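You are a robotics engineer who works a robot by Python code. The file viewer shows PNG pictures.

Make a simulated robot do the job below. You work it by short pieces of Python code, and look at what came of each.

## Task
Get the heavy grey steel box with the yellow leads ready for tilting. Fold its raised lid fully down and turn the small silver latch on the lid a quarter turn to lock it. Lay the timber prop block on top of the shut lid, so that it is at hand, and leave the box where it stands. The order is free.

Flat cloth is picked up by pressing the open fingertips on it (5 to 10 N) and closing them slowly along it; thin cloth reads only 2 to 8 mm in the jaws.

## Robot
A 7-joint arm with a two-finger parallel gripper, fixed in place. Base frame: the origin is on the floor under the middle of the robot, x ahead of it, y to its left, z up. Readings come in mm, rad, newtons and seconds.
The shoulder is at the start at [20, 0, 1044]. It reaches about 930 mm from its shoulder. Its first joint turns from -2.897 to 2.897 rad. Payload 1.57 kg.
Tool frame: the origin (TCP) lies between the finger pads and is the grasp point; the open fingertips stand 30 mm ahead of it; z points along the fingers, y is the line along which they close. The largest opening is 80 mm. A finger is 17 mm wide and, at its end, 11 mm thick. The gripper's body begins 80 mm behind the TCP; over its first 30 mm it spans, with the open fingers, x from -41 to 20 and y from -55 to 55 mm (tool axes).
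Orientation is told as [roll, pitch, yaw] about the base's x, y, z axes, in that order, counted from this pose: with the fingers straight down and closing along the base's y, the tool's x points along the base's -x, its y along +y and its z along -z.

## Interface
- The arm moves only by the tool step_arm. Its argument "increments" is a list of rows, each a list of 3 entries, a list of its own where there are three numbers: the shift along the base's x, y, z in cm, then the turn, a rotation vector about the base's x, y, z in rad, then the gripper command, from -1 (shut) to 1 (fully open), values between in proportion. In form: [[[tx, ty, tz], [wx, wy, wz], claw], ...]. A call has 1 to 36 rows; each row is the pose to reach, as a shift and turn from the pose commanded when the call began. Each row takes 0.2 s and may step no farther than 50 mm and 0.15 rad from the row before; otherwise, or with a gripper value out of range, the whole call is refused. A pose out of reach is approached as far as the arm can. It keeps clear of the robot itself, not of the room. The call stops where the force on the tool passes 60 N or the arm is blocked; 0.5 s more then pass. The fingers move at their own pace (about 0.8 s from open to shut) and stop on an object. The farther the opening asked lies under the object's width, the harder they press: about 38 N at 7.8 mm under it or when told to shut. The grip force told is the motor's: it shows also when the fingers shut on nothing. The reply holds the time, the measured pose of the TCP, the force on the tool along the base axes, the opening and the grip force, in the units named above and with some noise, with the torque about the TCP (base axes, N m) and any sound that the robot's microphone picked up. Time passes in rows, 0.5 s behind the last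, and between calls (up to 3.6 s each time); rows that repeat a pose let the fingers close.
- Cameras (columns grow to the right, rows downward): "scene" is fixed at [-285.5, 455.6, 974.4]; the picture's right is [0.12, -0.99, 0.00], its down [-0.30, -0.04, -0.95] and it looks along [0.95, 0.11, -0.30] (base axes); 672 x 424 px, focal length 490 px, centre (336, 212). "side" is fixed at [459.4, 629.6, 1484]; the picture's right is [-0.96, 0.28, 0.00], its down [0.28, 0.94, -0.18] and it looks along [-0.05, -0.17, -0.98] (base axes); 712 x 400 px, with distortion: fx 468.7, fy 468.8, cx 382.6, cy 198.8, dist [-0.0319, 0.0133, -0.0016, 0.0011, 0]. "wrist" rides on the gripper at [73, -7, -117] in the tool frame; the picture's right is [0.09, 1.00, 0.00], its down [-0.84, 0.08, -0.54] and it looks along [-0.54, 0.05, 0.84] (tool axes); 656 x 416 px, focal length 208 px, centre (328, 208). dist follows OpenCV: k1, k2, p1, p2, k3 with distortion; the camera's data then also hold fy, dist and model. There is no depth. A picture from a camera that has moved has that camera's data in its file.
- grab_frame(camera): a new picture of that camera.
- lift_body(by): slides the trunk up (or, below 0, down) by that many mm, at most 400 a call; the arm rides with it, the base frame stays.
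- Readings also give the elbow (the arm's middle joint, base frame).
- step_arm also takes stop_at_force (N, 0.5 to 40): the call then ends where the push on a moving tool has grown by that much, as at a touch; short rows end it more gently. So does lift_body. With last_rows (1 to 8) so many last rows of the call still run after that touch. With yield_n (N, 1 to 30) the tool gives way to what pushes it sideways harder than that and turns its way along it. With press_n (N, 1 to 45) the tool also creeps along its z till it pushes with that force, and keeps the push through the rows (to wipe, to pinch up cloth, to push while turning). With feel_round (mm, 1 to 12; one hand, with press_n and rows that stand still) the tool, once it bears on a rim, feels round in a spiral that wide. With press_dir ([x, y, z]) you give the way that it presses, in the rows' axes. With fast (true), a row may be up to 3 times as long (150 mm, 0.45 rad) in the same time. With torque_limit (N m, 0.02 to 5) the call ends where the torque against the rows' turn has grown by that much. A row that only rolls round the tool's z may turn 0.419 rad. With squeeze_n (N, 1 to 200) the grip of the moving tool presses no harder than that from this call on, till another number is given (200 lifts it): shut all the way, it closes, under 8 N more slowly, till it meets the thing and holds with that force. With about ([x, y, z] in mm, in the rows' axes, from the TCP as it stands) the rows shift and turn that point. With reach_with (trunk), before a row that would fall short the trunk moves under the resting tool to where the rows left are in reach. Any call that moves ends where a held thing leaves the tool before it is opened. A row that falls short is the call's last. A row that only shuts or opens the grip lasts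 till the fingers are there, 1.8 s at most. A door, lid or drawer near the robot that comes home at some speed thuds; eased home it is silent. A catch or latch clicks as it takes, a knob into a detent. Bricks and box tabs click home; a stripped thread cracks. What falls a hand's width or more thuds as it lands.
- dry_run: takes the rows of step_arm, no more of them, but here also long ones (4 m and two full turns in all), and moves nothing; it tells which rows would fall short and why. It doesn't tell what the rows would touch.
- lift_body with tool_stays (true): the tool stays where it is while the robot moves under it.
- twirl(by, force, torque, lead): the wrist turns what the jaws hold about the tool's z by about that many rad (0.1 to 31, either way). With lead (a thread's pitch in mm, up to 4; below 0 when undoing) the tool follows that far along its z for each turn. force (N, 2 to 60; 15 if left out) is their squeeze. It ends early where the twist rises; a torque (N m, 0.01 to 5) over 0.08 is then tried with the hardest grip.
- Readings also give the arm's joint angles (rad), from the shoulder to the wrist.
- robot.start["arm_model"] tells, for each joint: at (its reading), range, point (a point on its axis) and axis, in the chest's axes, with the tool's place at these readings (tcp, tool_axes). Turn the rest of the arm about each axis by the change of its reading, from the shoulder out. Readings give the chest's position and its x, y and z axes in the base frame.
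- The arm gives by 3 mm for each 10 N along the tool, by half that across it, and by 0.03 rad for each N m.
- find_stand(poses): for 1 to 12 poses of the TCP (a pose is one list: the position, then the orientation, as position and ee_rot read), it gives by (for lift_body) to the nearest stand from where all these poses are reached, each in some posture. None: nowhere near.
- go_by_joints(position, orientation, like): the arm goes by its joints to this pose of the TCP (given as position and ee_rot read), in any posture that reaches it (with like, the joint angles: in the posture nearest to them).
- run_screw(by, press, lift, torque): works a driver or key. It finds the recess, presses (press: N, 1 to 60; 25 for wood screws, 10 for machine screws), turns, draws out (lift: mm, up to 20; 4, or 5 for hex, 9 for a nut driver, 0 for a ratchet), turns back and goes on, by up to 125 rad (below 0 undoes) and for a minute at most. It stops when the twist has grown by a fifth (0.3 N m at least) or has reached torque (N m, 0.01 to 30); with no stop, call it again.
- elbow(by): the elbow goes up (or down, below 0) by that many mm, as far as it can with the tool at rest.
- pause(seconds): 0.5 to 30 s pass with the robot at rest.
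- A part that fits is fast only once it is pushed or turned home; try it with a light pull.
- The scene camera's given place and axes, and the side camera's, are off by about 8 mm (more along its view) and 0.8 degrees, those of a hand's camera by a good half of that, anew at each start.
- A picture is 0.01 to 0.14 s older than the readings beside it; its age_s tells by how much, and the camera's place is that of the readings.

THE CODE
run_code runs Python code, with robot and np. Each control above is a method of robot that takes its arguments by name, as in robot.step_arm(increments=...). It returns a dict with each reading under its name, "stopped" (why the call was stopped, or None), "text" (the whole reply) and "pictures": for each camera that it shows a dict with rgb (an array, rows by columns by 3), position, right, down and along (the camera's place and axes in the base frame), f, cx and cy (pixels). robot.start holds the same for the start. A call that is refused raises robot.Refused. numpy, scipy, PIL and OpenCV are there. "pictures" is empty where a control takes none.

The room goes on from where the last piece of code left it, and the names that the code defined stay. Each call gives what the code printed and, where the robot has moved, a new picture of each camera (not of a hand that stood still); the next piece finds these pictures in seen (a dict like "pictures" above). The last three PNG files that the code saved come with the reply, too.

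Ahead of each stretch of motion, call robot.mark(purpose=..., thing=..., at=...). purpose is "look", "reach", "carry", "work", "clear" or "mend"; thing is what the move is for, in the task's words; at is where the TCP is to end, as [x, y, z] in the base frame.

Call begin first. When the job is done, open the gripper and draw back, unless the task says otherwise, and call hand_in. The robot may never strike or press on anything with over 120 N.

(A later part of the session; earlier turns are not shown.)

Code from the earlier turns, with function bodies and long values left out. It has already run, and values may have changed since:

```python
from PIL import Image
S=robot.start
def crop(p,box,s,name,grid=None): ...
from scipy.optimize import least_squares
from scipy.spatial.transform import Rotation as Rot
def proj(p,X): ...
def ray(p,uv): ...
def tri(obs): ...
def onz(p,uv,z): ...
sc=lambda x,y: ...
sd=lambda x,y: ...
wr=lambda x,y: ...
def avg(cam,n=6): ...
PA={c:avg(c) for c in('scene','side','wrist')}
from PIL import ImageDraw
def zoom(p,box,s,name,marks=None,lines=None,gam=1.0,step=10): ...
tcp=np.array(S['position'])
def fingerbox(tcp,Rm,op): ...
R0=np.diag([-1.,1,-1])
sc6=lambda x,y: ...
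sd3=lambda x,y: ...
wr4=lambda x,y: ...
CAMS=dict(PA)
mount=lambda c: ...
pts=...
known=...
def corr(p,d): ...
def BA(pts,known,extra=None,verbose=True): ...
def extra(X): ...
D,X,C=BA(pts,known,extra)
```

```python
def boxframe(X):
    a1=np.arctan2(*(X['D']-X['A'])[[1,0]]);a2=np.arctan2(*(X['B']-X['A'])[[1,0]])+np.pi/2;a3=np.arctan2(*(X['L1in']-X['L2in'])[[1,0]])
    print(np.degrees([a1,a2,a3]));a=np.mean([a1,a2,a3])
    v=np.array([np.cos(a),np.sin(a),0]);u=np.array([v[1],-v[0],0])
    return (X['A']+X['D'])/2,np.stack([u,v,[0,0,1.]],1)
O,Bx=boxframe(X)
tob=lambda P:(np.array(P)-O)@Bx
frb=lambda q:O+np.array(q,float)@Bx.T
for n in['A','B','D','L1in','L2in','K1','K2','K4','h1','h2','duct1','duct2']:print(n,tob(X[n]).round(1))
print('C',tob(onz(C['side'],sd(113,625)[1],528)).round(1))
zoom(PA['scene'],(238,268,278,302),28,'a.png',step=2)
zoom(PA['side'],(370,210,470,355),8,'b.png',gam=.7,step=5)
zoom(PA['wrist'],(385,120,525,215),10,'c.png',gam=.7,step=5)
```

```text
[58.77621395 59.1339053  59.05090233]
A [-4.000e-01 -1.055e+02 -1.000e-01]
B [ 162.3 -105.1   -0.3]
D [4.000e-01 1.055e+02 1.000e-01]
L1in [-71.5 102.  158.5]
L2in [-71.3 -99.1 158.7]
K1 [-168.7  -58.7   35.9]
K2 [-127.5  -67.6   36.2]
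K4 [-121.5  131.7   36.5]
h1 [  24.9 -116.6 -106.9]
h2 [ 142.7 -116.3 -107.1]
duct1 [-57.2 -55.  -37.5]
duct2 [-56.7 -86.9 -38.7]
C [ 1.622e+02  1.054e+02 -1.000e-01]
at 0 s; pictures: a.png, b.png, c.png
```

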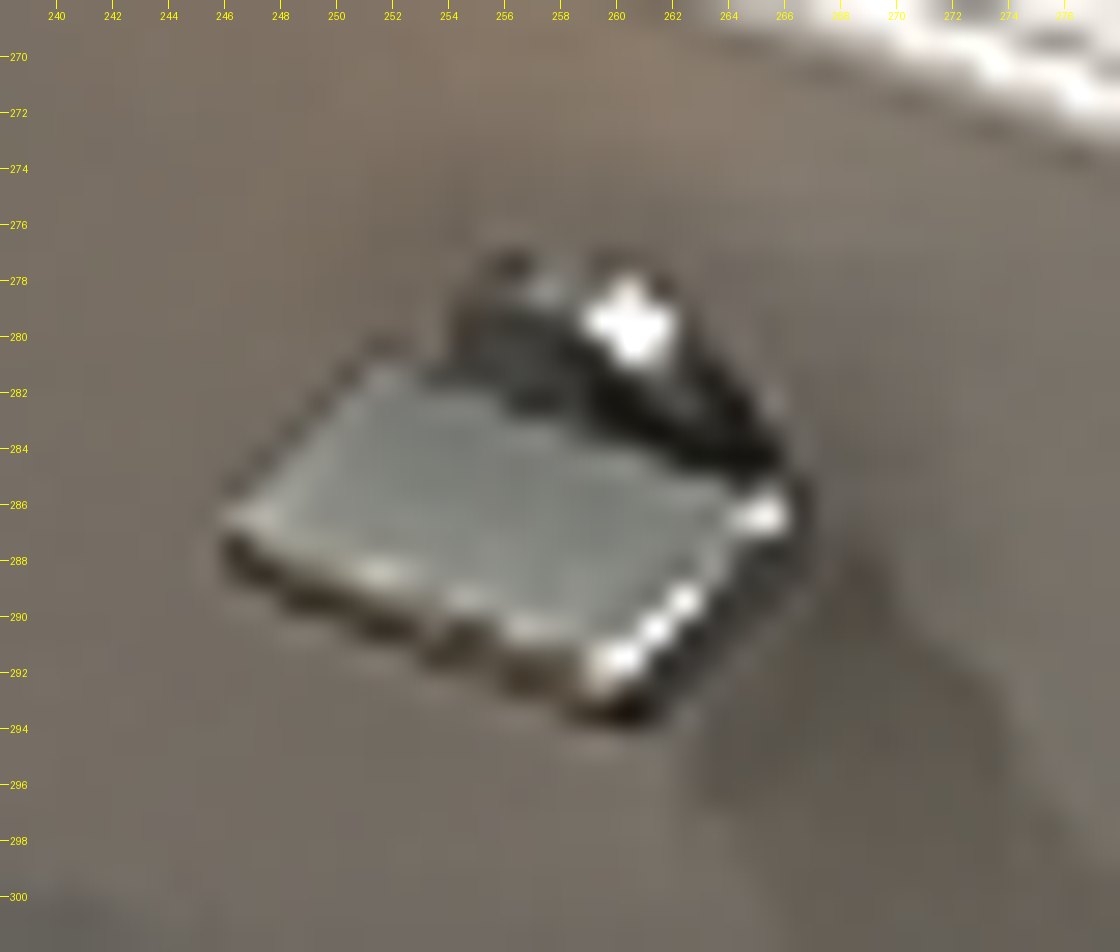

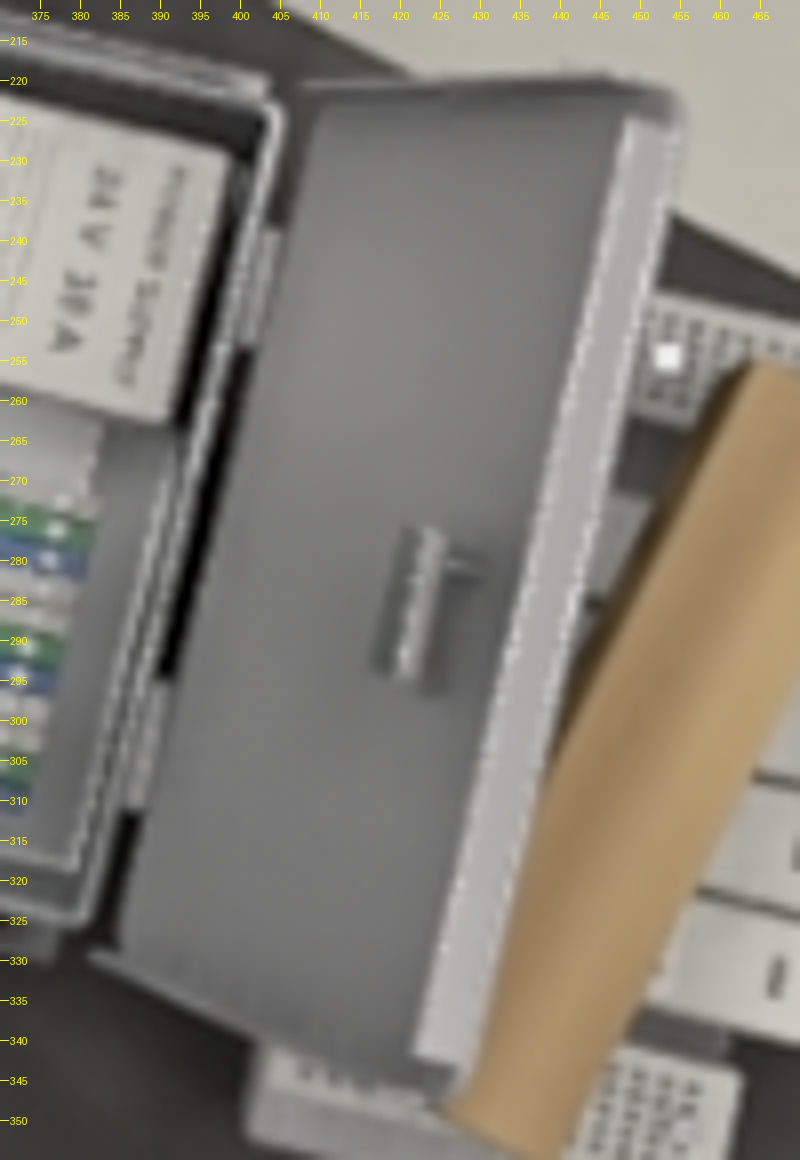

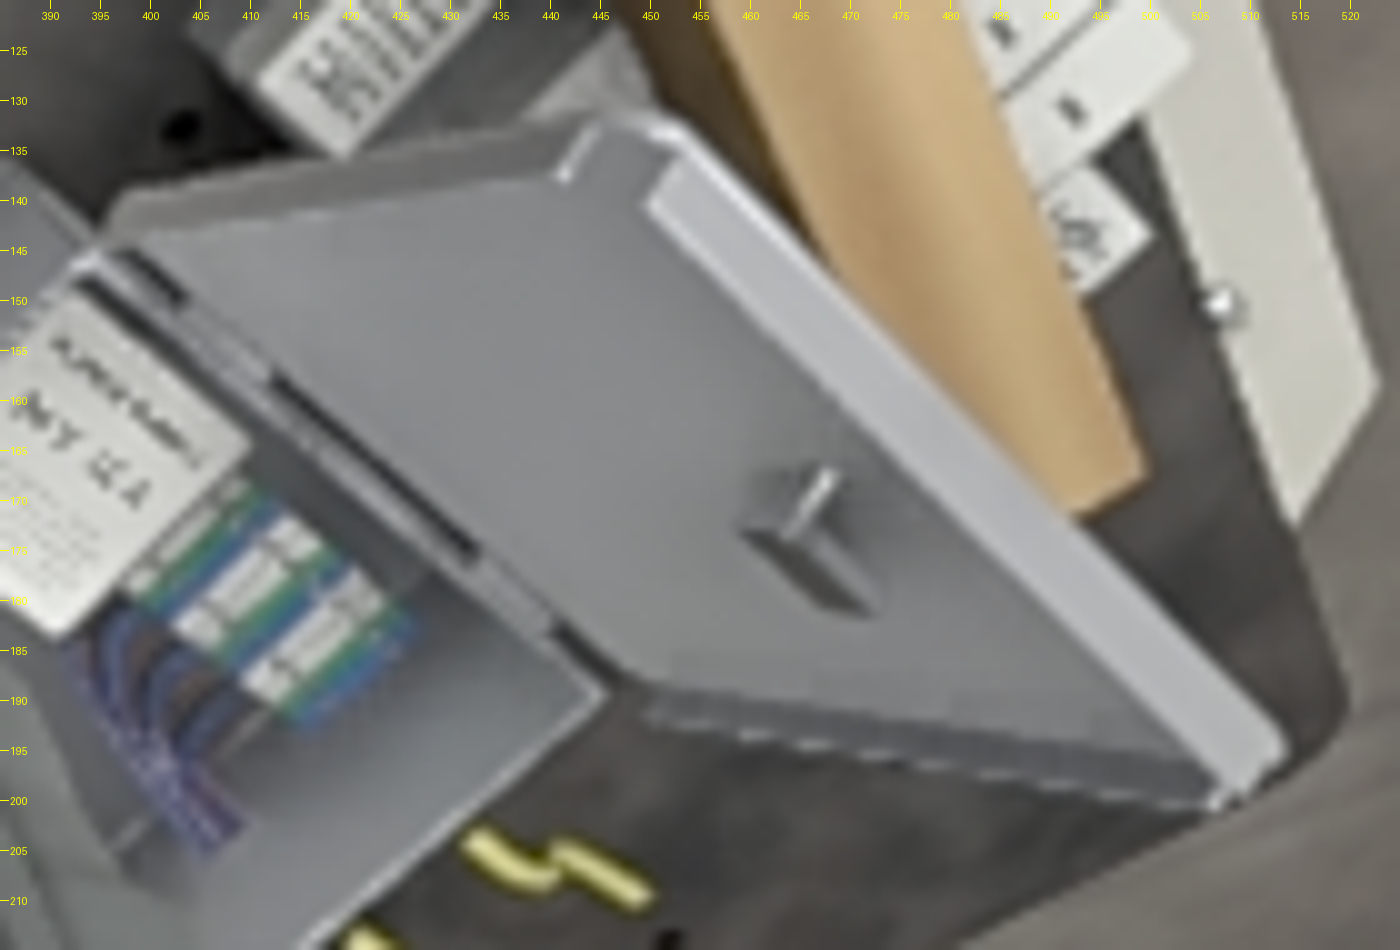

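```python
def onplane(p,uv,axis,val):
    o,d=ray(p,uv);o=tob(o);d=d@Bx
    return o+d*(val-o[axis])/d[axis]
s8=lambda x,y:(370+x/8,210+y/8); w10=lambda x,y:(385+x/10,120+y/10); s6=lambda x,y:sc6(x,y)[1]
def T(*obs):
    Xq,r=tri([(C[c],uv) for c,uv in obs]);return tob(Xq).round(1),[q.tolist() for q in r]
print('kn1',T(('side',s8(275,228)),('wrist',w10(183,305))))
print('kn2',T(('side',s8(247,348)),('wrist',w10(272,375))))
print('kn3',T(('side',s8(163,682)),('wrist',w10(478,562))))
print('kn4',T(('side',s8(133,810)),('wrist',w10(552,622))))
print('stem',T(('side',s8(478,568)),('wrist',w10(830,472))))
print('side skirt top in',T(('scene',s6(776,310)),('wrist',w10(563,180))))
print('side skirt top out',T(('scene',s6(750,346)),('wrist',w10(590,125))))
print('far skirt bottom in',T(('side',s8(90,957)),('wrist',w10(645,715))))
print('near bottom outer',T(('scene',s6(922,765)),('wrist',w10(125,190))))
for nm,uv,v in[('near edge a',s6(745,360),-110),('near edge b',s6(918,750),-110),('far edge a',s6(95,130),110),('far edge b',s6(325,500),110),('skirt in a',s6(778,312),-110),('skirt in b',s6(950,710),-110)]:
    print(nm,onplane(C['scene'],uv,1,v).round(1))
for hw in(15,16,17):
  for nm,uv,v in[('w far base',(251.5,280.7),hw),('w far tip',(246,286.6),hw),('w near base',(265.7,285.8),-hw),('w near tip',(260,291.8),-hw),('w near tip low',(260.8,294.3),-hw)]:
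    print(hw,nm,onplane(C['scene'],uv,1,v).round(1))
```

```text
kn1 (array([ -5.2, -74.8,  -2.6]), [[-0.1, -0.0], [0.1, -0.1]])
kn2 (array([ -5.9, -42.9,  -0.6]), [[0.1, 0.0], [-0.1, 0.1]])
kn3 (array([-4.5, 43.8, -0.1]), [[-0.1, -0.0], [0.1, -0.1]])
kn4 (array([-4.9, 76.4, -1.3]), [[0.0, 0.0], [0.0, -0.0]])
stem (array([-65. ,   0.8, 121.7]), [[0.2, 0.1], [-0.2, 0.1]])
side skirt top in (array([ -66.5, -108.7,  147.7]), [[-0.2, -0.1], [-0.2, -0.1]])
side skirt top out (array([ -76.2, -109.6,  142.8]), [[0.1, 0.0], [0.0, 0.0]])
far skirt bottom in (array([ -2.8, 112.7,  10.4]), [[-0.0, -0.0], [0.0, -0.0]])
near bottom outer (array([ -16.4, -110.5,    2.5]), [[0.1, 0.1], [0.1, 0.0]])
near edge a [ -78.6 -110.   140.5]
near edge b [ -17.5 -110.     7.3]
far edge a [-82.5 110.  143.9]
far edge b [-15.6 110.    3.7]
skirt in a [ -66.8 -110.   147.5]
skirt in b [  -3.9 -110.    11.6]
15 w far base [-76.2  15.  117.8]
15 w far tip [-87.6  15.  112.7]
15 w near base [-76.2 -15.  118.1]
15 w near tip [-88.1 -15.  113.4]
15 w near tip low [-86.9 -15.  108.9]
16 w far base [-75.3  16.  117.2]
16 w far tip [-86.8  16.  112.1]
16 w near base [-77.2 -16.  118.8]
16 w near tip [-89. -16. 114.]
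16 w near tip low [-87.8 -16.  109.5]
17 w far base [-74.4  17.  116.6]
17 w far tip [-85.9  17.  111.5]
17 w near base [-78.1 -17.  119.5]
17 w near tip [-89.9 -17.  114.7]
17 w near tip low [-88.7 -17.  110.2]
at 0 s; pictures: none, as the robot has not moved
```

```python
U,V,Z=Bx.T
H=np.array([-5,0,-1.]);RK=136.2;TH0=np.radians(115)
def lidax(th): return np.cos(th)*U+np.sin(th)*Z, -np.sin(th)*U+np.cos(th)*Z
def lidpt(th,r,v,n):
    rr,nn=lidax(th);return frb(H)+r*rr+v*V+n*nn
def gpose(th,al,vc=6,nc=15.8,r=None):
    rr,nn=lidax(th);zt=np.cos(al)*V-np.sin(al)*nn;xt=-(np.sin(al)*V+np.cos(al)*nn)
    Rm=np.stack([xt,np.cross(zt,xt),zt],1)
    return lidpt(th,RK if r is None else r,vc,nc)-8.5*xt-30*zt,Rm
eul=lambda Rm:Rot.from_matrix(Rm@R0.T).as_euler('xyz')
mat=lambda e:Rot.from_euler('xyz',e).as_matrix()@R0
pl=lambda p,Rm:[float(a) for a in list(p)+list(eul(Rm))]
AM=S['arm_model']
def fk(q,cz):
    Tm=np.eye(4);pp=[]
    for i in range(7):
        a=np.array(AM['axis'][i]);p=np.array(AM['point'][i]);Rr=Rot.from_rotvec(a/np.linalg.norm(a)*(q[i]-AM['at'][i])).as_matrix()
        pp.append(Tm[:3,:3]@p+Tm[:3,3]+[0,0,cz])
        M=np.eye(4);M[:3,:3]=Rr;M[:3,3]=p-Rr@p;Tm=Tm@M
    return Tm[:3,:3]@AM['tcp']+Tm[:3,3]+[0,0,cz],Tm[:3,:3]@np.array(AM['tool_axes']).T,np.array(pp)
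lo,hi=np.array(AM['range']).T
def ik(p,Rm,q0,cz):
    def r(q):
        a,b,_=fk(q,cz);return np.r_[a-p,300*Rot.from_matrix(b@Rm.T).as_rotvec(),.5*(q-q0),1.0*q[2]]
    s=least_squares(r,np.clip(q0,lo+1e-3,hi-1e-3),bounds=(lo,hi));return s.x,np.linalg.norm(s.fun[:6])
rad=np.radians
def lean(head,b):
    h=np.array([np.cos(head),np.sin(head),0]);zt=np.sin(b)*h-np.cos(b)*Z;xt=-np.cos(b)*h-np.sin(b)*Z
    return np.stack([xt,np.cross(zt,xt),zt],1)
q=np.array([-1.1,1.2,0,1.2,0,-1.1,0.])
poses=[]
for th in(0,30,60,90,115):
    p,Rm=gpose(rad(th),rad(20));q,e=ik(p,Rm,q,825);print(th,p.round(),q.round(2),round(e,1));poses.append(pl(p,Rm))
print(robot.find_stand(poses=poses)['text'])
kn=lidpt(0,RK,0,17);print(kn)
for b in(14,16,18,20):
    Rm=lean(rad(59),rad(b));print('start',b,robot.find_stand(poses=[pl(kn-30*Rm[:,2],Rm)])['text'])
for b,ro in((18,0),(18,8),(18,11),(18,13),(18,15),(5,15),(5,17)):
    Rm=Rot.from_rotvec(U*rad(ro)).as_matrix()@lean(rad(-31),rad(b));w=kn-255*Rm[:,2]
    print('end',b,ro,np.linalg.norm(w-[20,0,821]).round(),robot.find_stand(poses=[pl(kn-30*Rm[:,2],Rm)])['text'])
for b in(22,26,30):
    print('block',b,robot.find_stand(poses=[pl([348,703,556],lean(rad(45),rad(b))),pl([348,703,620],lean(rad(45),rad(b))),pl([500,575,585],lean(rad(59),rad(b)))])['text'])
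```

```text
0 [541. 527. 561.] [-0.72  1.2  -0.04  1.45 -0.45 -0.78  0.25] 0.0
30 [511. 545. 625.] [-0.92  1.05 -0.12  1.61 -0.03 -0.78 -0.43] 0.0
60 [457. 578. 662.] [-1.09  1.01 -0.11  1.66  0.36 -0.92 -1.15] 0.0
90 [395. 615. 663.] [-1.23  1.11 -0.08  1.59  0.56 -1.15 -1.74] 0.0
115 [348. 643. 636.] [-1.31  1.27 -0.06  1.46  0.6  -1.33 -2.16] 0.0
by: -200.0
[550.78462849 543.84206365 544.10530837]
start 14 by: None
start 16 by: None
start 18 by: None
start 20 by: None
end 18 0 747.0 by: None
end 18 8 713.0 by: None
end 18 11 701.0 by: None
end 18 13 693.0 by: None
end 18 15 685.0 by: None
end 5 15 692.0 by: None
end 5 17 683.0 by: None
block 22 by: None
block 26 by: None
block 30 by: None
at 0 s; pictures: scene, wrist, side
```

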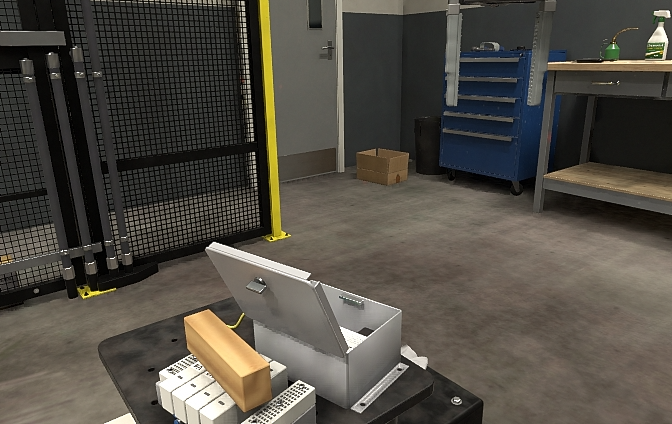

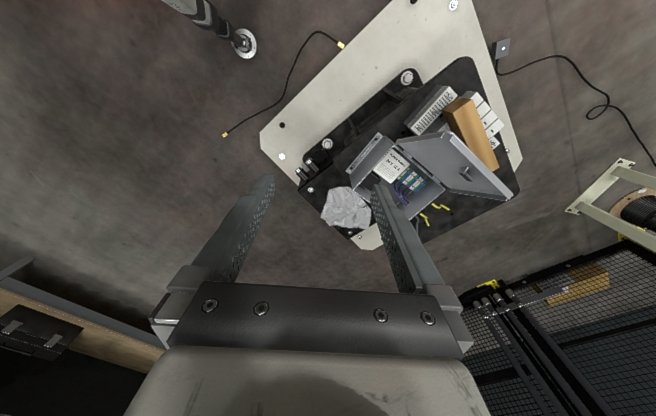

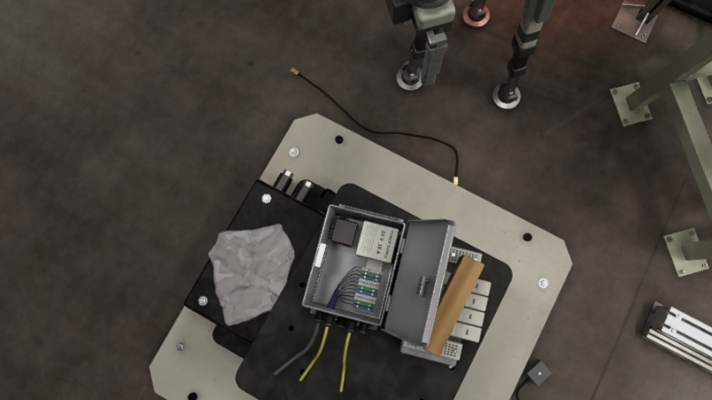

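```python
def dry(poses,p0,Rm0):
    rows=[[list((np.array(p)-p0)/10),list(Rot.from_matrix(Rm@Rm0.T).as_rotvec()),1] for p,Rm in poses]
    return robot.dry_run(increments=rows)
up=np.array([0,0,220.])
for b in(14,16,18,20,25,30,35,40):
    Rm=lean(rad(45),rad(b));p=kn-30*Rm[:,2];w=kn-255*Rm[:,2]
    print('knob',b,np.linalg.norm(w-[20,0,825]).round(),robot.find_stand(poses=[pl(p,Rm)])['text'],'|',dry([(p+up,Rm)],tcp,R0)['text'])
for b in(26,30,35,40,45):
    Rm=lean(rad(45),rad(b));p=np.array([348,703,556.]);w=p-225*Rm[:,2]
    print('block',b,np.linalg.norm(w-[20,0,825]).round(),robot.find_stand(poses=[pl(p,Rm)])['text'],'|',dry([(p+up,Rm)],tcp,R0)['text'])
```

```text
knob 14 699.0 by: None | every row is in reach
knob 16 691.0 by: None | every row is in reach
knob 18 682.0 by: None | every row is in reach
knob 20 674.0 by: None | every row is in reach
knob 25 654.0 by: -200.0 | every row is in reach
knob 30 635.0 by: -200.0 | every row is in reach
knob 35 618.0 by: -200.0 | every row is in reach
knob 40 602.0 by: -200.0 | every row is in reach
block 26 687.0 by: None | every row is in reach
block 30 675.0 by: None | every row is in reach
block 35 661.0 by: -200.0 | every row is in reach
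block 40 649.0 by: -200.0 | every row is in reach
block 45 638.0 by: -200.0 | every row is in reach
at 0 s; pictures: scene, wrist, side
```

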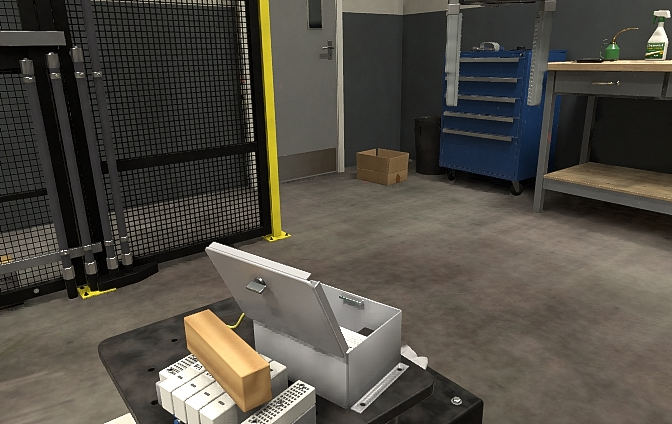

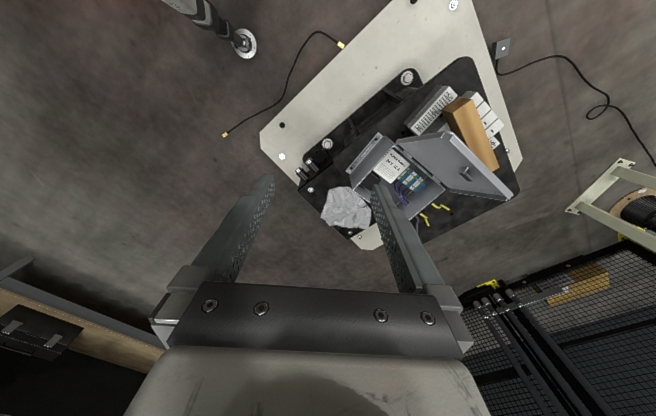

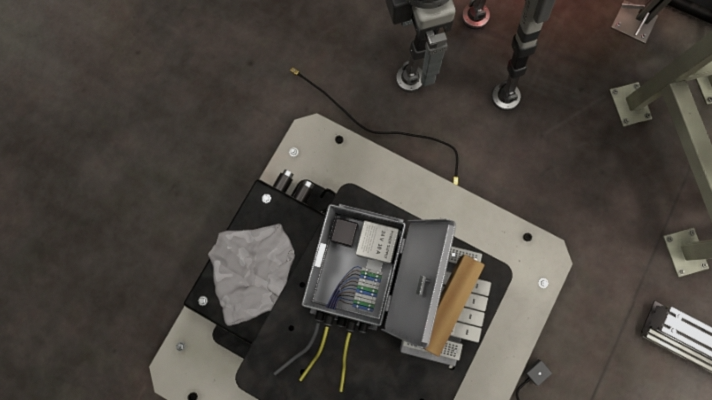

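```python
from scipy.spatial.transform import Slerp
def grid(x,y,z,n=6):
    return np.array(np.meshgrid(np.linspace(*x,n),np.linspace(*y,n),np.linspace(*z,n))).reshape(3,-1).T
def toolpts(op):
    return {'fing':np.r_[grid((-8.5,8.5),(op/2,op/2+14),(-80,30)),grid((-8.5,8.5),(-op/2-14,-op/2),(-80,30))],
     'body':grid((-41,20),(-55,55),(-110,-80)),'back':grid((-45,45),(-58,58),(-260,-110),8),'cam':grid((50,105),(-32,20),(-150,-105))}
def dbox(P,c,Rm,h):
    q=np.abs((P-c)@Rm)-h;return (np.linalg.norm(np.maximum(q,0),axis=1)+np.minimum(q.max(1),0)).min()
Rz=lambda a:Rot.from_rotvec([0,0,a]).as_matrix()
def obst(th):
    rr,nn=lidax(th)
    return {'box':(frb([81,0,-55]),Bx,[82,106,55]),'lid':(lidpt(th,87,0,0),np.stack([rr,V,nn],1),[86,112,7.5]),
     'block':(np.array([348.1,703,535]),Rz(rad(45)),[98,21,29.5]),'plc':(frb([-130,40,-67]),Bx,[80,130,43])}
def clear(path,th,op=30,skip=()):
    out={}
    for i,(p,Rm) in enumerate(path):
        for a,P in toolpts(op).items():
            for b,o in obst(th if np.isscalar(th) else th[i]).items():
                d=dbox(P@Rm.T+p,*o)
                if d<out.get((a,b),(1e9,))[0]:out[(a,b)]=(round(float(d)),i)
    return {k:v for k,v in out.items() if v[0]<50}
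AL=rad(20)
pg,Rg=gpose(TH0,AL)
ppre=pg-60*Rg[:,2]
pa=tcp-[0,0,210]
def bez(P,t):
    P=[np.array(a,float) for a in P]
    while len(P)>1:P=[(1-t)*a+t*b for a,b in zip(P,P[1:])]
    return P[0]
def slerp(Ra,Rb,t): return Rot.from_rotvec(t*Rot.from_matrix(Rb@Ra.T).as_rotvec()).as_matrix()@Ra
def ease(t,a=.2):
    v=1/(1-a)
    return v*t*t/(2*a) if t<a else (1-v*(1-t)**2/(2*a) if t>1-a else v*(t-a/2))
print(np.linalg.norm(Rot.from_matrix(Rg@R0.T).as_rotvec()))
N=26
path=[(bez([pa,pa+[-20,90,-20],ppre-50*Rg[:,2]+[-5,0,25],ppre],ease(i/N)),slerp(R0,Rg,ease(min(1,i/(N-2))))) for i in range(1,N+1)]
print(clear(path,TH0,40))
q=np.array(S['joint angles'])
for p,Rm in path[::2]:
    q,e=ik(p,Rm,q,835);print(p.round(),q.round(2),round(e,1),fk(q,835)[2][[3,5]].round().tolist())
print(dry([(p+[0,0,210],Rm) for p,Rm in path],tcp,R0)['text'])
ths=np.linspace(TH0,0,24);print(clear([gpose(t,AL) for t in ths],ths,6))
```

```text
2.850703361145142
{('fing', 'lid'): (-4, 16), ('fing', 'block'): (37, 24)}
[328. 346. 727.] [-0.85  0.43  0.    1.85 -0.02  0.86  0.85] 0.0 [[141.0, 137.0, 1147.0], [325.0, 348.0, 952.0]]
[325. 356. 724.] [-0.92  0.45 -0.01  1.83 -0.14  0.86  0.91] 0.0 [[134.0, 149.0, 1144.0], [305.0, 370.0, 948.0]]
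[320. 378. 718.] [-1.05  0.49 -0.02  1.81 -0.38  0.87  1.03] 0.0 [[120.0, 174.0, 1136.0], [263.0, 410.0, 934.0]]
[313. 407. 709.] [-1.19  0.57 -0.03  1.78 -0.65  0.91  1.16] 0.0 [[103.0, 208.0, 1119.0], [211.0, 451.0, 905.0]]
[305. 437. 699.] [-1.31  0.67 -0.03  1.74 -0.91  0.99  1.25] 0.0 [[86.0, 241.0, 1096.0], [161.0, 482.0, 866.0]]
[298. 467. 688.] [-1.4   0.78 -0.03  1.71 -1.14  1.07  1.29] 0.0 [[69.0, 272.0, 1068.0], [119.0, 501.0, 819.0]]
[292. 496. 676.] [-1.46  0.89 -0.03  1.68 -1.37  1.16  1.3 ] 0.0 [[54.0, 298.0, 1036.0], [88.0, 509.0, 769.0]]
[288. 524. 665.] [-1.5   0.99 -0.04  1.67 -1.59  1.25  1.29] 0.0 [[44.0, 319.0, 1004.0], [70.0, 506.0, 719.0]]
[286. 549. 654.] [-1.51  1.08 -0.05  1.66 -1.83  1.33  1.25] 0.0 [[43.0, 333.0, 974.0], [69.0, 494.0, 673.0]]
[287. 571. 644.] [-1.48  1.16 -0.06  1.67 -2.09  1.41  1.19] 0.0 [[52.0, 342.0, 947.0], [83.0, 477.0, 635.0]]
[292. 589. 635.] [-1.43  1.22 -0.06  1.67 -2.33  1.46  1.12] 0.0 [[70.0, 346.0, 928.0], [109.0, 462.0, 609.0]]
[299. 600. 630.] [-1.38  1.24 -0.05  1.65 -2.48  1.49  1.05] 0.0 [[89.0, 345.0, 919.0], [128.0, 456.0, 598.0]]
[303. 604. 628.] [-1.35  1.25 -0.02  1.63 -2.52  1.49  1.03] 0.0 [[99.0, 344.0, 915.0], [134.0, 459.0, 595.0]]
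every row is in reach
{('fing', 'box'): (15, 23), ('fing', 'lid'): (8, 0), ('fing', 'block'): (47, 0), ('body', 'box'): (42, 23), ('body', 'lid'): (35, 0), ('body', 'block'): (12, 0), ('back', 'box'): (43, 23), ('back', 'lid'): (34, 0), ('back', 'block'): (41, 2), ('back', 'plc'): (49, 0), ('cam', 'box'): (35, 23), ('cam', 'lid'): (27, 0)}
at 0 s; pictures: scene, wrist, side
```

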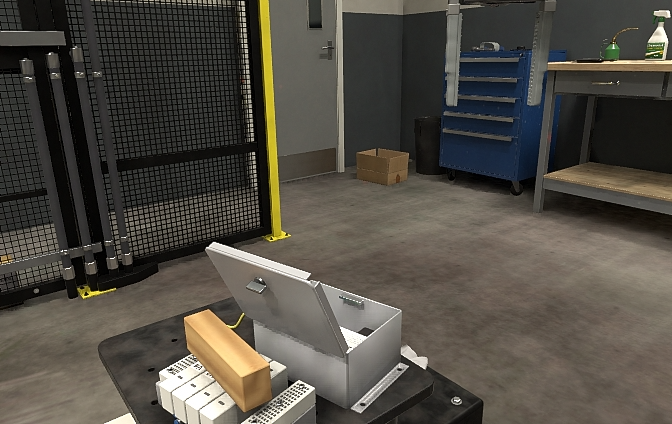

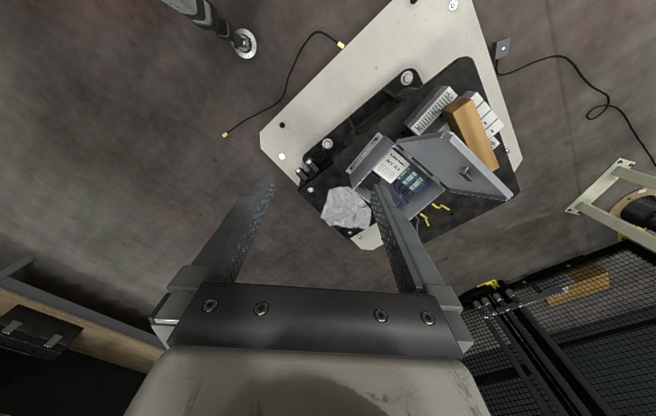

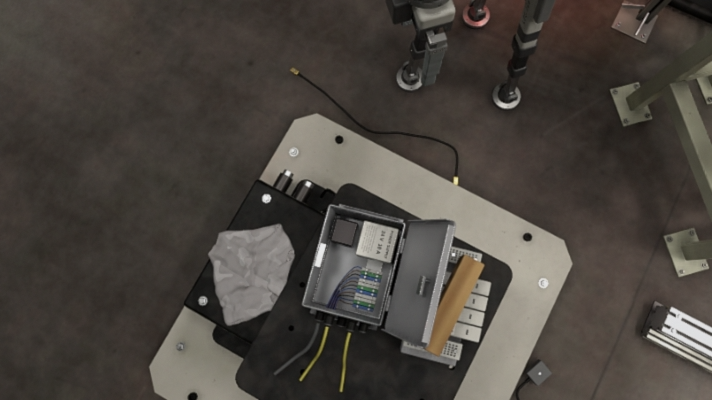

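```python
q0=np.array(S['joint angles']);CZ=835
qs=np.array([-1.35,1.25,0,1.6,.6,-1.4,-2.1])
qpre,_=ik(ppre,Rg,qs,CZ);qb,_=ik(ppre-110*Rg[:,2]+[0,0,10],Rg,qpre,CZ)
qa=q0+np.array([-.3,.1,0,.3,0,-.9,-.7])
print(qpre.round(2),qb.round(2))
def resample(f,N,wr=150,a=.15):
    ts=np.linspace(0,1,301);Ps=[f(t) for t in ts]
    ds=[np.hypot(np.linalg.norm(b[0]-a_[0]),wr*Rot.from_matrix(b[1]@a_[1].T).magnitude()) for a_,b in zip(Ps,Ps[1:])]
    s=np.r_[0,np.cumsum(ds)];s/=s[-1]
    return [f(np.interp(ease(i/N,a),s,ts)) for i in range(1,N+1)]
path=resample(lambda t:fk(bez([q0,qa,qb,qpre],t),CZ)[:2],28);path[-1]=(ppre,Rg)
pr=(pa,R0)
for p,Rm in path:
    print(p.round(),Rm[:,2].round(2),round(np.linalg.norm(p-pr[0])),round(Rot.from_matrix(Rm@pr[1].T).magnitude(),3));pr=(p,Rm)
print(clear(path,TH0,40))
full=path+[gpose(t,AL) for t in np.linspace(TH0,0,7)]
print(dry([(p+[0,0,210],Rm) for p,Rm in full],tcp,R0))
```

```text
[-1.34  1.25 -0.01  1.63  0.62 -1.5  -2.12] [-1.46  1.22  0.03  1.91  0.76 -1.72 -2.01]
[327. 347. 727.] [ 0.01  0.01 -1.  ] 2 0.015
[325. 352. 722.] [ 0.02  0.02 -1.  ] 7 0.041
[322. 361. 715.] [ 0.04  0.05 -1.  ] 12 0.069
[317. 375. 705.] [ 0.06  0.08 -0.99] 17 0.096
[311. 391. 693.] [ 0.09  0.13 -0.99] 21 0.116
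[305. 407. 683.] [ 0.11  0.18 -0.98] 20 0.117
[299. 424. 673.] [ 0.13  0.24 -0.96] 20 0.119
[294. 441. 664.] [ 0.16  0.29 -0.94] 20 0.121
[288. 458. 656.] [ 0.18  0.34 -0.92] 20 0.123
[283. 475. 648.] [ 0.21  0.4  -0.89] 19 0.126
[278. 492. 642.] [ 0.23  0.45 -0.86] 19 0.13
[274. 509. 636.] [ 0.26  0.51 -0.82] 18 0.135
[270. 524. 630.] [ 0.3   0.56 -0.78] 17 0.14
[267. 539. 626.] [ 0.33  0.6  -0.73] 16 0.147
[265. 552. 622.] [ 0.37  0.65 -0.67] 14 0.154
[264. 564. 619.] [ 0.42  0.68 -0.6 ] 12 0.161
[263. 573. 618.] [ 0.46  0.71 -0.53] 10 0.168
[263. 581. 617.] [ 0.51  0.73 -0.45] 7 0.173
[264. 586. 616.] [ 0.56  0.74 -0.37] 5 0.177
[265. 589. 617.] [ 0.6   0.74 -0.29] 3 0.179
[266. 590. 617.] [ 0.64  0.74 -0.21] 2 0.18
[268. 590. 619.] [ 0.68  0.72 -0.12] 2 0.179
[270. 589. 620.] [ 0.71  0.71 -0.04] 3 0.179
[275. 589. 622.] [0.73 0.68 0.04] 5 0.176
[283. 591. 623.] [0.74 0.66 0.11] 9 0.138
[293. 597. 625.] [0.75 0.65 0.14] 12 0.068
[301. 602. 627.] [0.75 0.65 0.14] 9 0.016
[303. 604. 627.] [0.75 0.65 0.14] 3 0.002
{('fing', 'lid'): (23, 13), ('fing', 'block'): (21, 21)}
{'stopped': None, 'text': 'every row is in reach', 'every row is in reach': '', 'pictures': {}}
at 0 s; pictures: scene, wrist, side
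```

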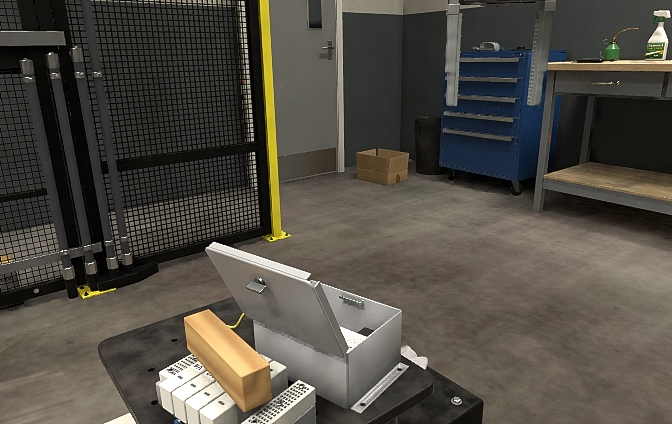

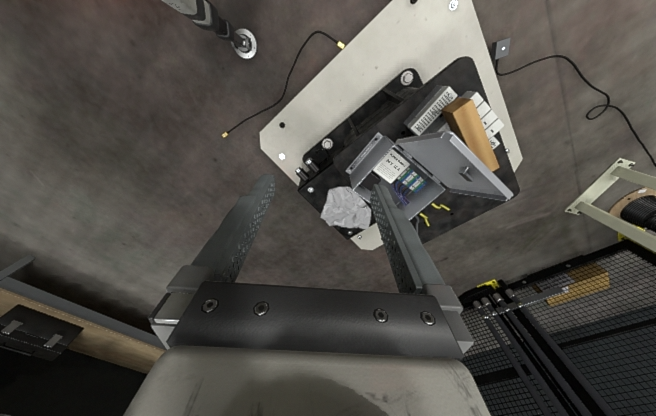

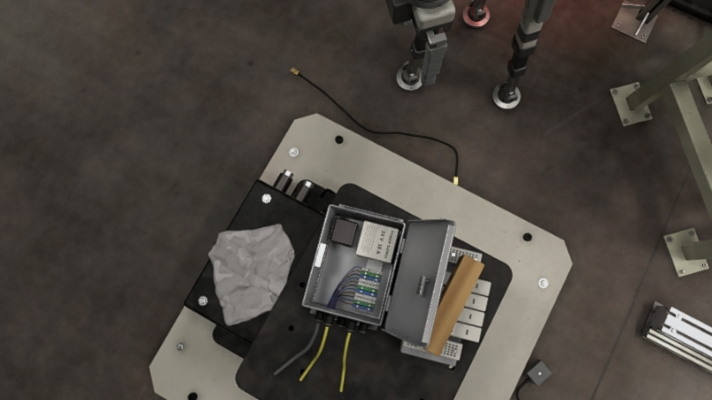

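```python
N=32
qa=q0+np.array([-.2,.1,0,.2,0,-1.1,-.8])
oris=[r for _,r in resample(lambda t:(np.zeros(3),fk(bez([q0,qa,qpre],t),CZ)[1]),N-4,a=.1)]
oris[-1]=Rg;oris+=[Rg]*4
poss=[p for p,_ in resample(lambda t:(bez([pa,pa+[-50,100,-15],ppre-105*Rg[:,2]+[0,0,30],ppre],t),R0),N,a=.1)]
path=list(zip(poss,[Rot.from_matrix(r).as_matrix() for r in oris]))
pr=(pa,R0);q=q0
for p,Rm in path:
    q,e=ik(p,Rm,q,CZ)
    print(p.round(),round(np.linalg.norm(p-pr[0])),round(Rot.from_matrix(Rm@pr[1].T).magnitude(),3),q.round(2));pr=(p,Rm)
print(clear(path,TH0,30))
full=path+[gpose(t,AL) for t in np.linspace(TH0,0,4)]
print(dry([(p+[0,0,210],Rm) for p,Rm in full],tcp,R0)['text'])
```

```text
[327. 346. 727.] 2 0.026 [-0.84  0.43  0.    1.86 -0.    0.84  0.83]
[325. 351. 726.] 5 0.073 [-0.85  0.41  0.01  1.89 -0.    0.78  0.78]
[321. 358. 725.] 8 0.121 [-0.86  0.38  0.01  1.94 -0.    0.68  0.7 ]
[317. 367. 723.] 10 0.136 [-0.87  0.36  0.02  2.    0.    0.57  0.6 ]
[312. 376. 720.] 11 0.136 [-0.89  0.35  0.02  2.05  0.01  0.45  0.5 ]
[308. 385. 718.] 11 0.136 [-0.9   0.34  0.03  2.1   0.02  0.33  0.4 ]
[303. 394. 715.] 11 0.136 [-0.9   0.33  0.04  2.14  0.03  0.21  0.29]
[299. 404. 712.] 11 0.136 [-0.91  0.34  0.06  2.19  0.02  0.09  0.2 ]
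[294. 413. 709.] 11 0.136 [-0.93  0.35  0.05  2.22 -0.04 -0.04  0.17]
[290. 422. 706.] 11 0.136 [-1.    0.37 -0.    2.26 -0.05 -0.17  0.09]
[286. 431. 702.] 11 0.136 [-1.05  0.39 -0.03  2.29 -0.01 -0.29 -0.04]
[282. 440. 698.] 11 0.136 [-1.08  0.43 -0.04  2.31  0.04 -0.42 -0.18]
[279. 449. 695.] 11 0.136 [-1.1   0.47 -0.03  2.32  0.09 -0.55 -0.32]
[276. 458. 690.] 11 0.136 [-1.12  0.51 -0.03  2.33  0.14 -0.68 -0.45]
[273. 467. 686.] 11 0.136 [-1.15  0.56 -0.02  2.33  0.18 -0.8  -0.58]
[270. 477. 682.] 11 0.136 [-1.18  0.62 -0.02  2.32  0.22 -0.91 -0.71]
[268. 486. 678.] 11 0.136 [-1.21  0.68 -0.02  2.3   0.27 -1.01 -0.83]
[266. 495. 673.] 11 0.136 [-1.24  0.74 -0.02  2.27  0.32 -1.11 -0.95]
[264. 504. 668.] 11 0.136 [-1.27  0.79 -0.02  2.24  0.36 -1.19 -1.07]
[263. 514. 664.] 11 0.136 [-1.3   0.85 -0.02  2.19  0.41 -1.27 -1.2 ]
[263. 523. 659.] 11 0.136 [-1.32  0.91 -0.02  2.15  0.46 -1.33 -1.32]
[264. 533. 655.] 11 0.136 [-1.34  0.96 -0.02  2.09  0.51 -1.39 -1.45]
[265. 542. 650.] 11 0.136 [-1.36  1.02 -0.02  2.03  0.55 -1.44 -1.58]
[268. 552. 646.] 11 0.136 [-1.37  1.07 -0.02  1.96  0.58 -1.48 -1.71]
[271. 561. 642.] 11 0.136 [-1.38  1.12 -0.02  1.89  0.62 -1.52 -1.85]
[275. 570. 638.] 11 0.121 [-1.38  1.17 -0.02  1.82  0.64 -1.55 -1.97]
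[280. 578. 635.] 11 0.073 [-1.37  1.2  -0.02  1.76  0.65 -1.56 -2.06]
[286. 587. 632.] 11 0.024 [-1.36  1.22 -0.01  1.72  0.64 -1.55 -2.1 ]
[293. 594. 630.] 10 0.0 [-1.35  1.24 -0.01  1.68  0.63 -1.53 -2.11]
[299. 600. 628.] 8 0.0 [-1.34  1.25 -0.    1.65  0.62 -1.51 -2.12]
[302. 603. 628.] 5 0.0 [-1.33  1.25 -0.    1.63  0.61 -1.5  -2.13]
[303. 604. 627.] 2 0.0 [-1.33  1.25 -0.    1.63  0.61 -1.5  -2.13]
{('fing', 'lid'): (15, 22), ('fing', 'block'): (40, 31)}
every row is in reach
at 0 s; pictures: scene, wrist, side
```

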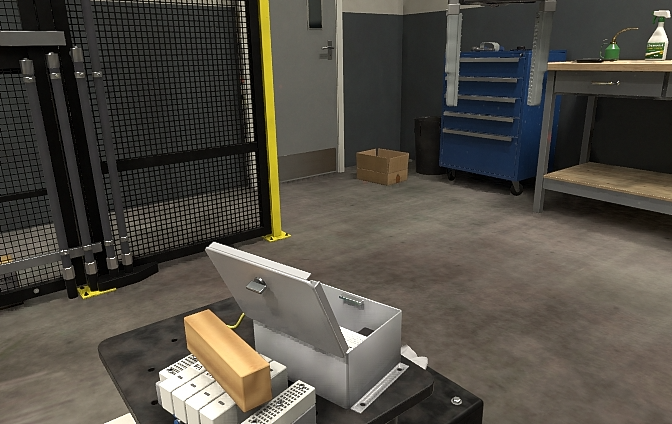

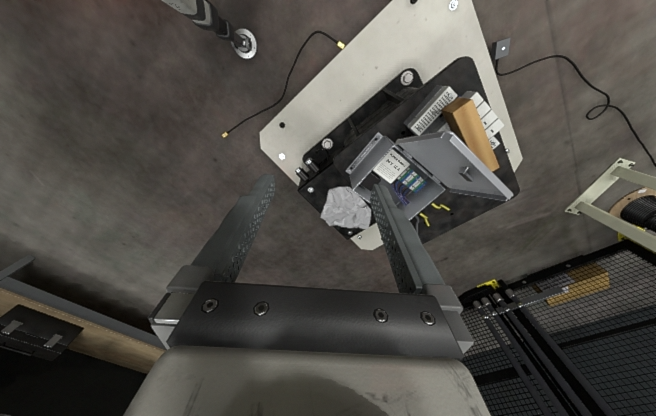

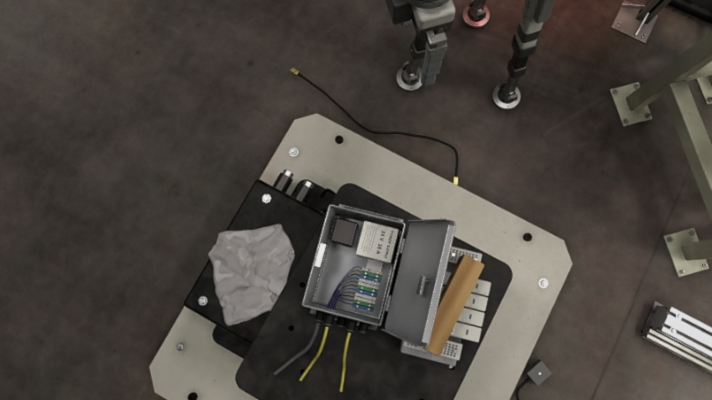

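```python
def show(r):
    print(r['text'])
def pose(r): return np.array(r['position']),mat(r['ee_rot'])
gv=lambda op:float(np.clip(op/40-1,-1,1))
def run(path,ops,**kw):
    global CMD,LAST
    if np.isscalar(ops):ops=[ops]*len(path)
    rows=[[[float(a) for a in (p-CMD[0])/10],[float(a) for a in Rot.from_matrix(Rm@CMD[1].T).as_rotvec()],gv(o)] for (p,Rm),o in zip(path,ops)]
    r=robot.step_arm(increments=rows,**kw);LAST=r
    CMD=pose(r) if r['stopped'] else path[-1]
    show(r);pm,Rm=pose(r);print('err',(pm-path[-1][0]).round(1),Rot.from_matrix(Rm@path[-1][1].T).as_rotvec().round(3))
    return r
def mk(pa):
    poss=[p for p,_ in resample(lambda t:(bez([pa,pa+[-60,100,-15],ppre-105*Rg[:,2]+[0,0,25]-28*U,ppre],t),R0),N,a=.1)]
    return list(zip(poss,[Rot.from_matrix(r).as_matrix() for r in oris]))
cl=clear(mk(pa),TH0,26);print(cl)
assert min(v[0] for v in cl.values())>=22
robot.mark(purpose='reach',thing='silver latch on the lid',at=[float(a) for a in pg])
r=robot.lift_body(by=-210);show(r)
R1=r;PB={c:avg(c,3) for c in('scene','side','wrist')}
CMD=pose(r);path=mk(CMD[0])
d=dry(path+[gpose(t,AL) for t in np.linspace(TH0,0,4)],*CMD);print(d['text'])
if d['text'].startswith('every row'):
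    R2=run(path,[max(26,80-4*(i+1)) for i in range(N)])
```

```text
{('fing', 'lid'): (27, 21), ('fing', 'block'): (41, 31)}
time: 3.2
position: [328.9, 344.5, 727.0]
ee_rot: [0.0, -0.001, 0.0]
ft_force: [0.2, 0.8, -0.2]
moment: [0.0, -0.01, -0.01]
opening: 80.0
grasp_force: 0.1
joint angles: [-0.838, 0.431, 0.005, 1.845, -0.003, 0.864, 0.843]
elbow: [140.3, 135.5, 1150.2]
trunk travel left (down, up): [-14.0, 466.0]
chest position: [1.2, -0.9, 834.3]
chest axes: [[1.0, 0.0, 0.0], [0.0, 1.0, 0.0], [0.0, 0.0, 1.0]]
every row is in reach
time: 10.2
position: [303.5, 605.1, 628.2]
ee_rot: [-1.729, 0.405, 2.216]
ft_force: [0.5, 0.0, -0.5]
moment: [0.0, -0.01, 0.0]
opening: 25.2
grasp_force: 0.0
joint angles: [-1.712, 1.349, -0.492, 1.623, 0.922, -1.222, -1.838]
elbow: [-13.0, 355.8, 882.6]
joints allow a turn about the tool's z of: [6.283, -0.349]
trunk travel left (down, up): [-14.0, 466.0]
chest position: [-0.3, -0.9, 834.8]
chest axes: [[1.0, 0.0, 0.0], [0.0, 1.0, 0.0], [0.0, 0.0, 1.0]]
err [0.1 0.8 0.7] [ 0.003  0.002 -0.002]
at 10 s; pictures: scene, wrist, side
```

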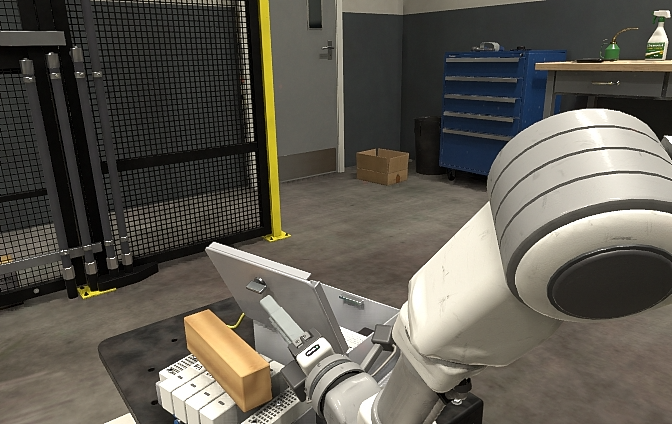

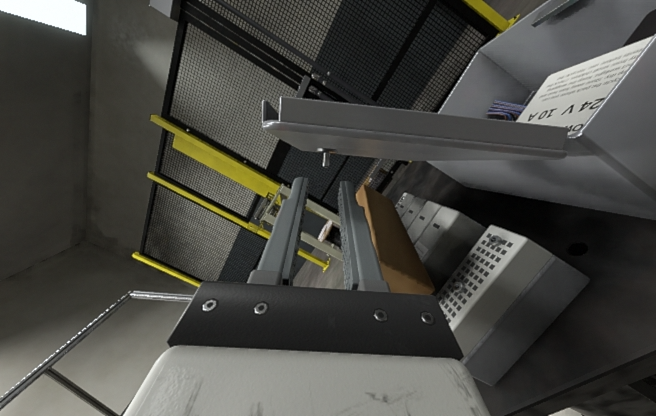

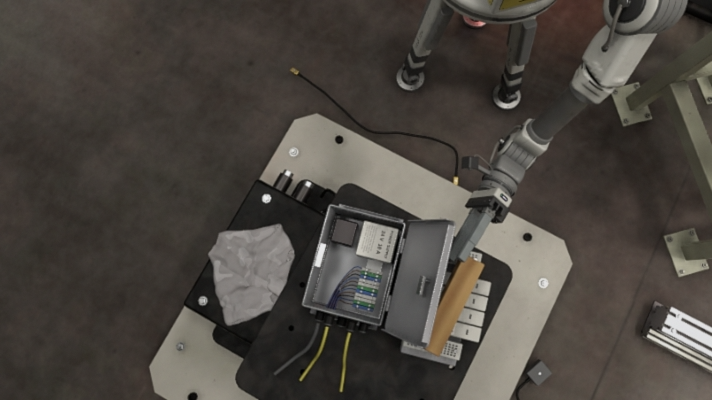

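```python
PC={c:avg(c,5) for c in('scene','side','wrist')}
CAMS['wristB']=PB['wrist'];CAMS['wristC']=PC['wrist']
C={c:corr(CAMS[c],D[mount(c)]) for c in CAMS}
def cub(f,a,b,c):
    L=[]
    for z in c:L.append([f(a[0],b[0],z),f(a[1],b[0],z),f(a[1],b[1],z),f(a[0],b[1],z),f(a[0],b[0],z)])
    for x in a:
        for y in b:L.append([f(x,y,c[0]),f(x,y,c[1])])
    return L
def model(th):
    f=lambda r,v,n:lidpt(th,r,v,n)
    return cub(f,(RK-2.2,RK+2.2),(-15,15),(14,27.5))+[[f(0,-76,0),f(0,-43,0)]]+[[f(5,-111,7),f(175,-111,7),f(175,111,7),f(5,111,7),f(5,-111,7)]]+[[frb([0,-105.5,-108]),frb([0,-105.5,0]),frb([162.3,-105.5,0]),frb([162.3,105.5,0])]]
pm,Rm=pose(R2)
L=model(TH0)+fingerbox(pm,Rm,25.2)
zoom(PC['wrist'],(250,80,380,210),9,'a.png',lines=[proj(C['wristC'],l) for l in L],gam=.7,step=5)
zoom(PC['wrist'],(420,0,656,230),5,'b.png',lines=[proj(C['wristC'],l) for l in L],gam=.7)
zoom(PC['scene'],(180,230,420,424),6,'c.png',lines=[proj(C['scene'],l) for l in L])
```

```text
at 10 s; pictures: a.png, b.png, c.png
```

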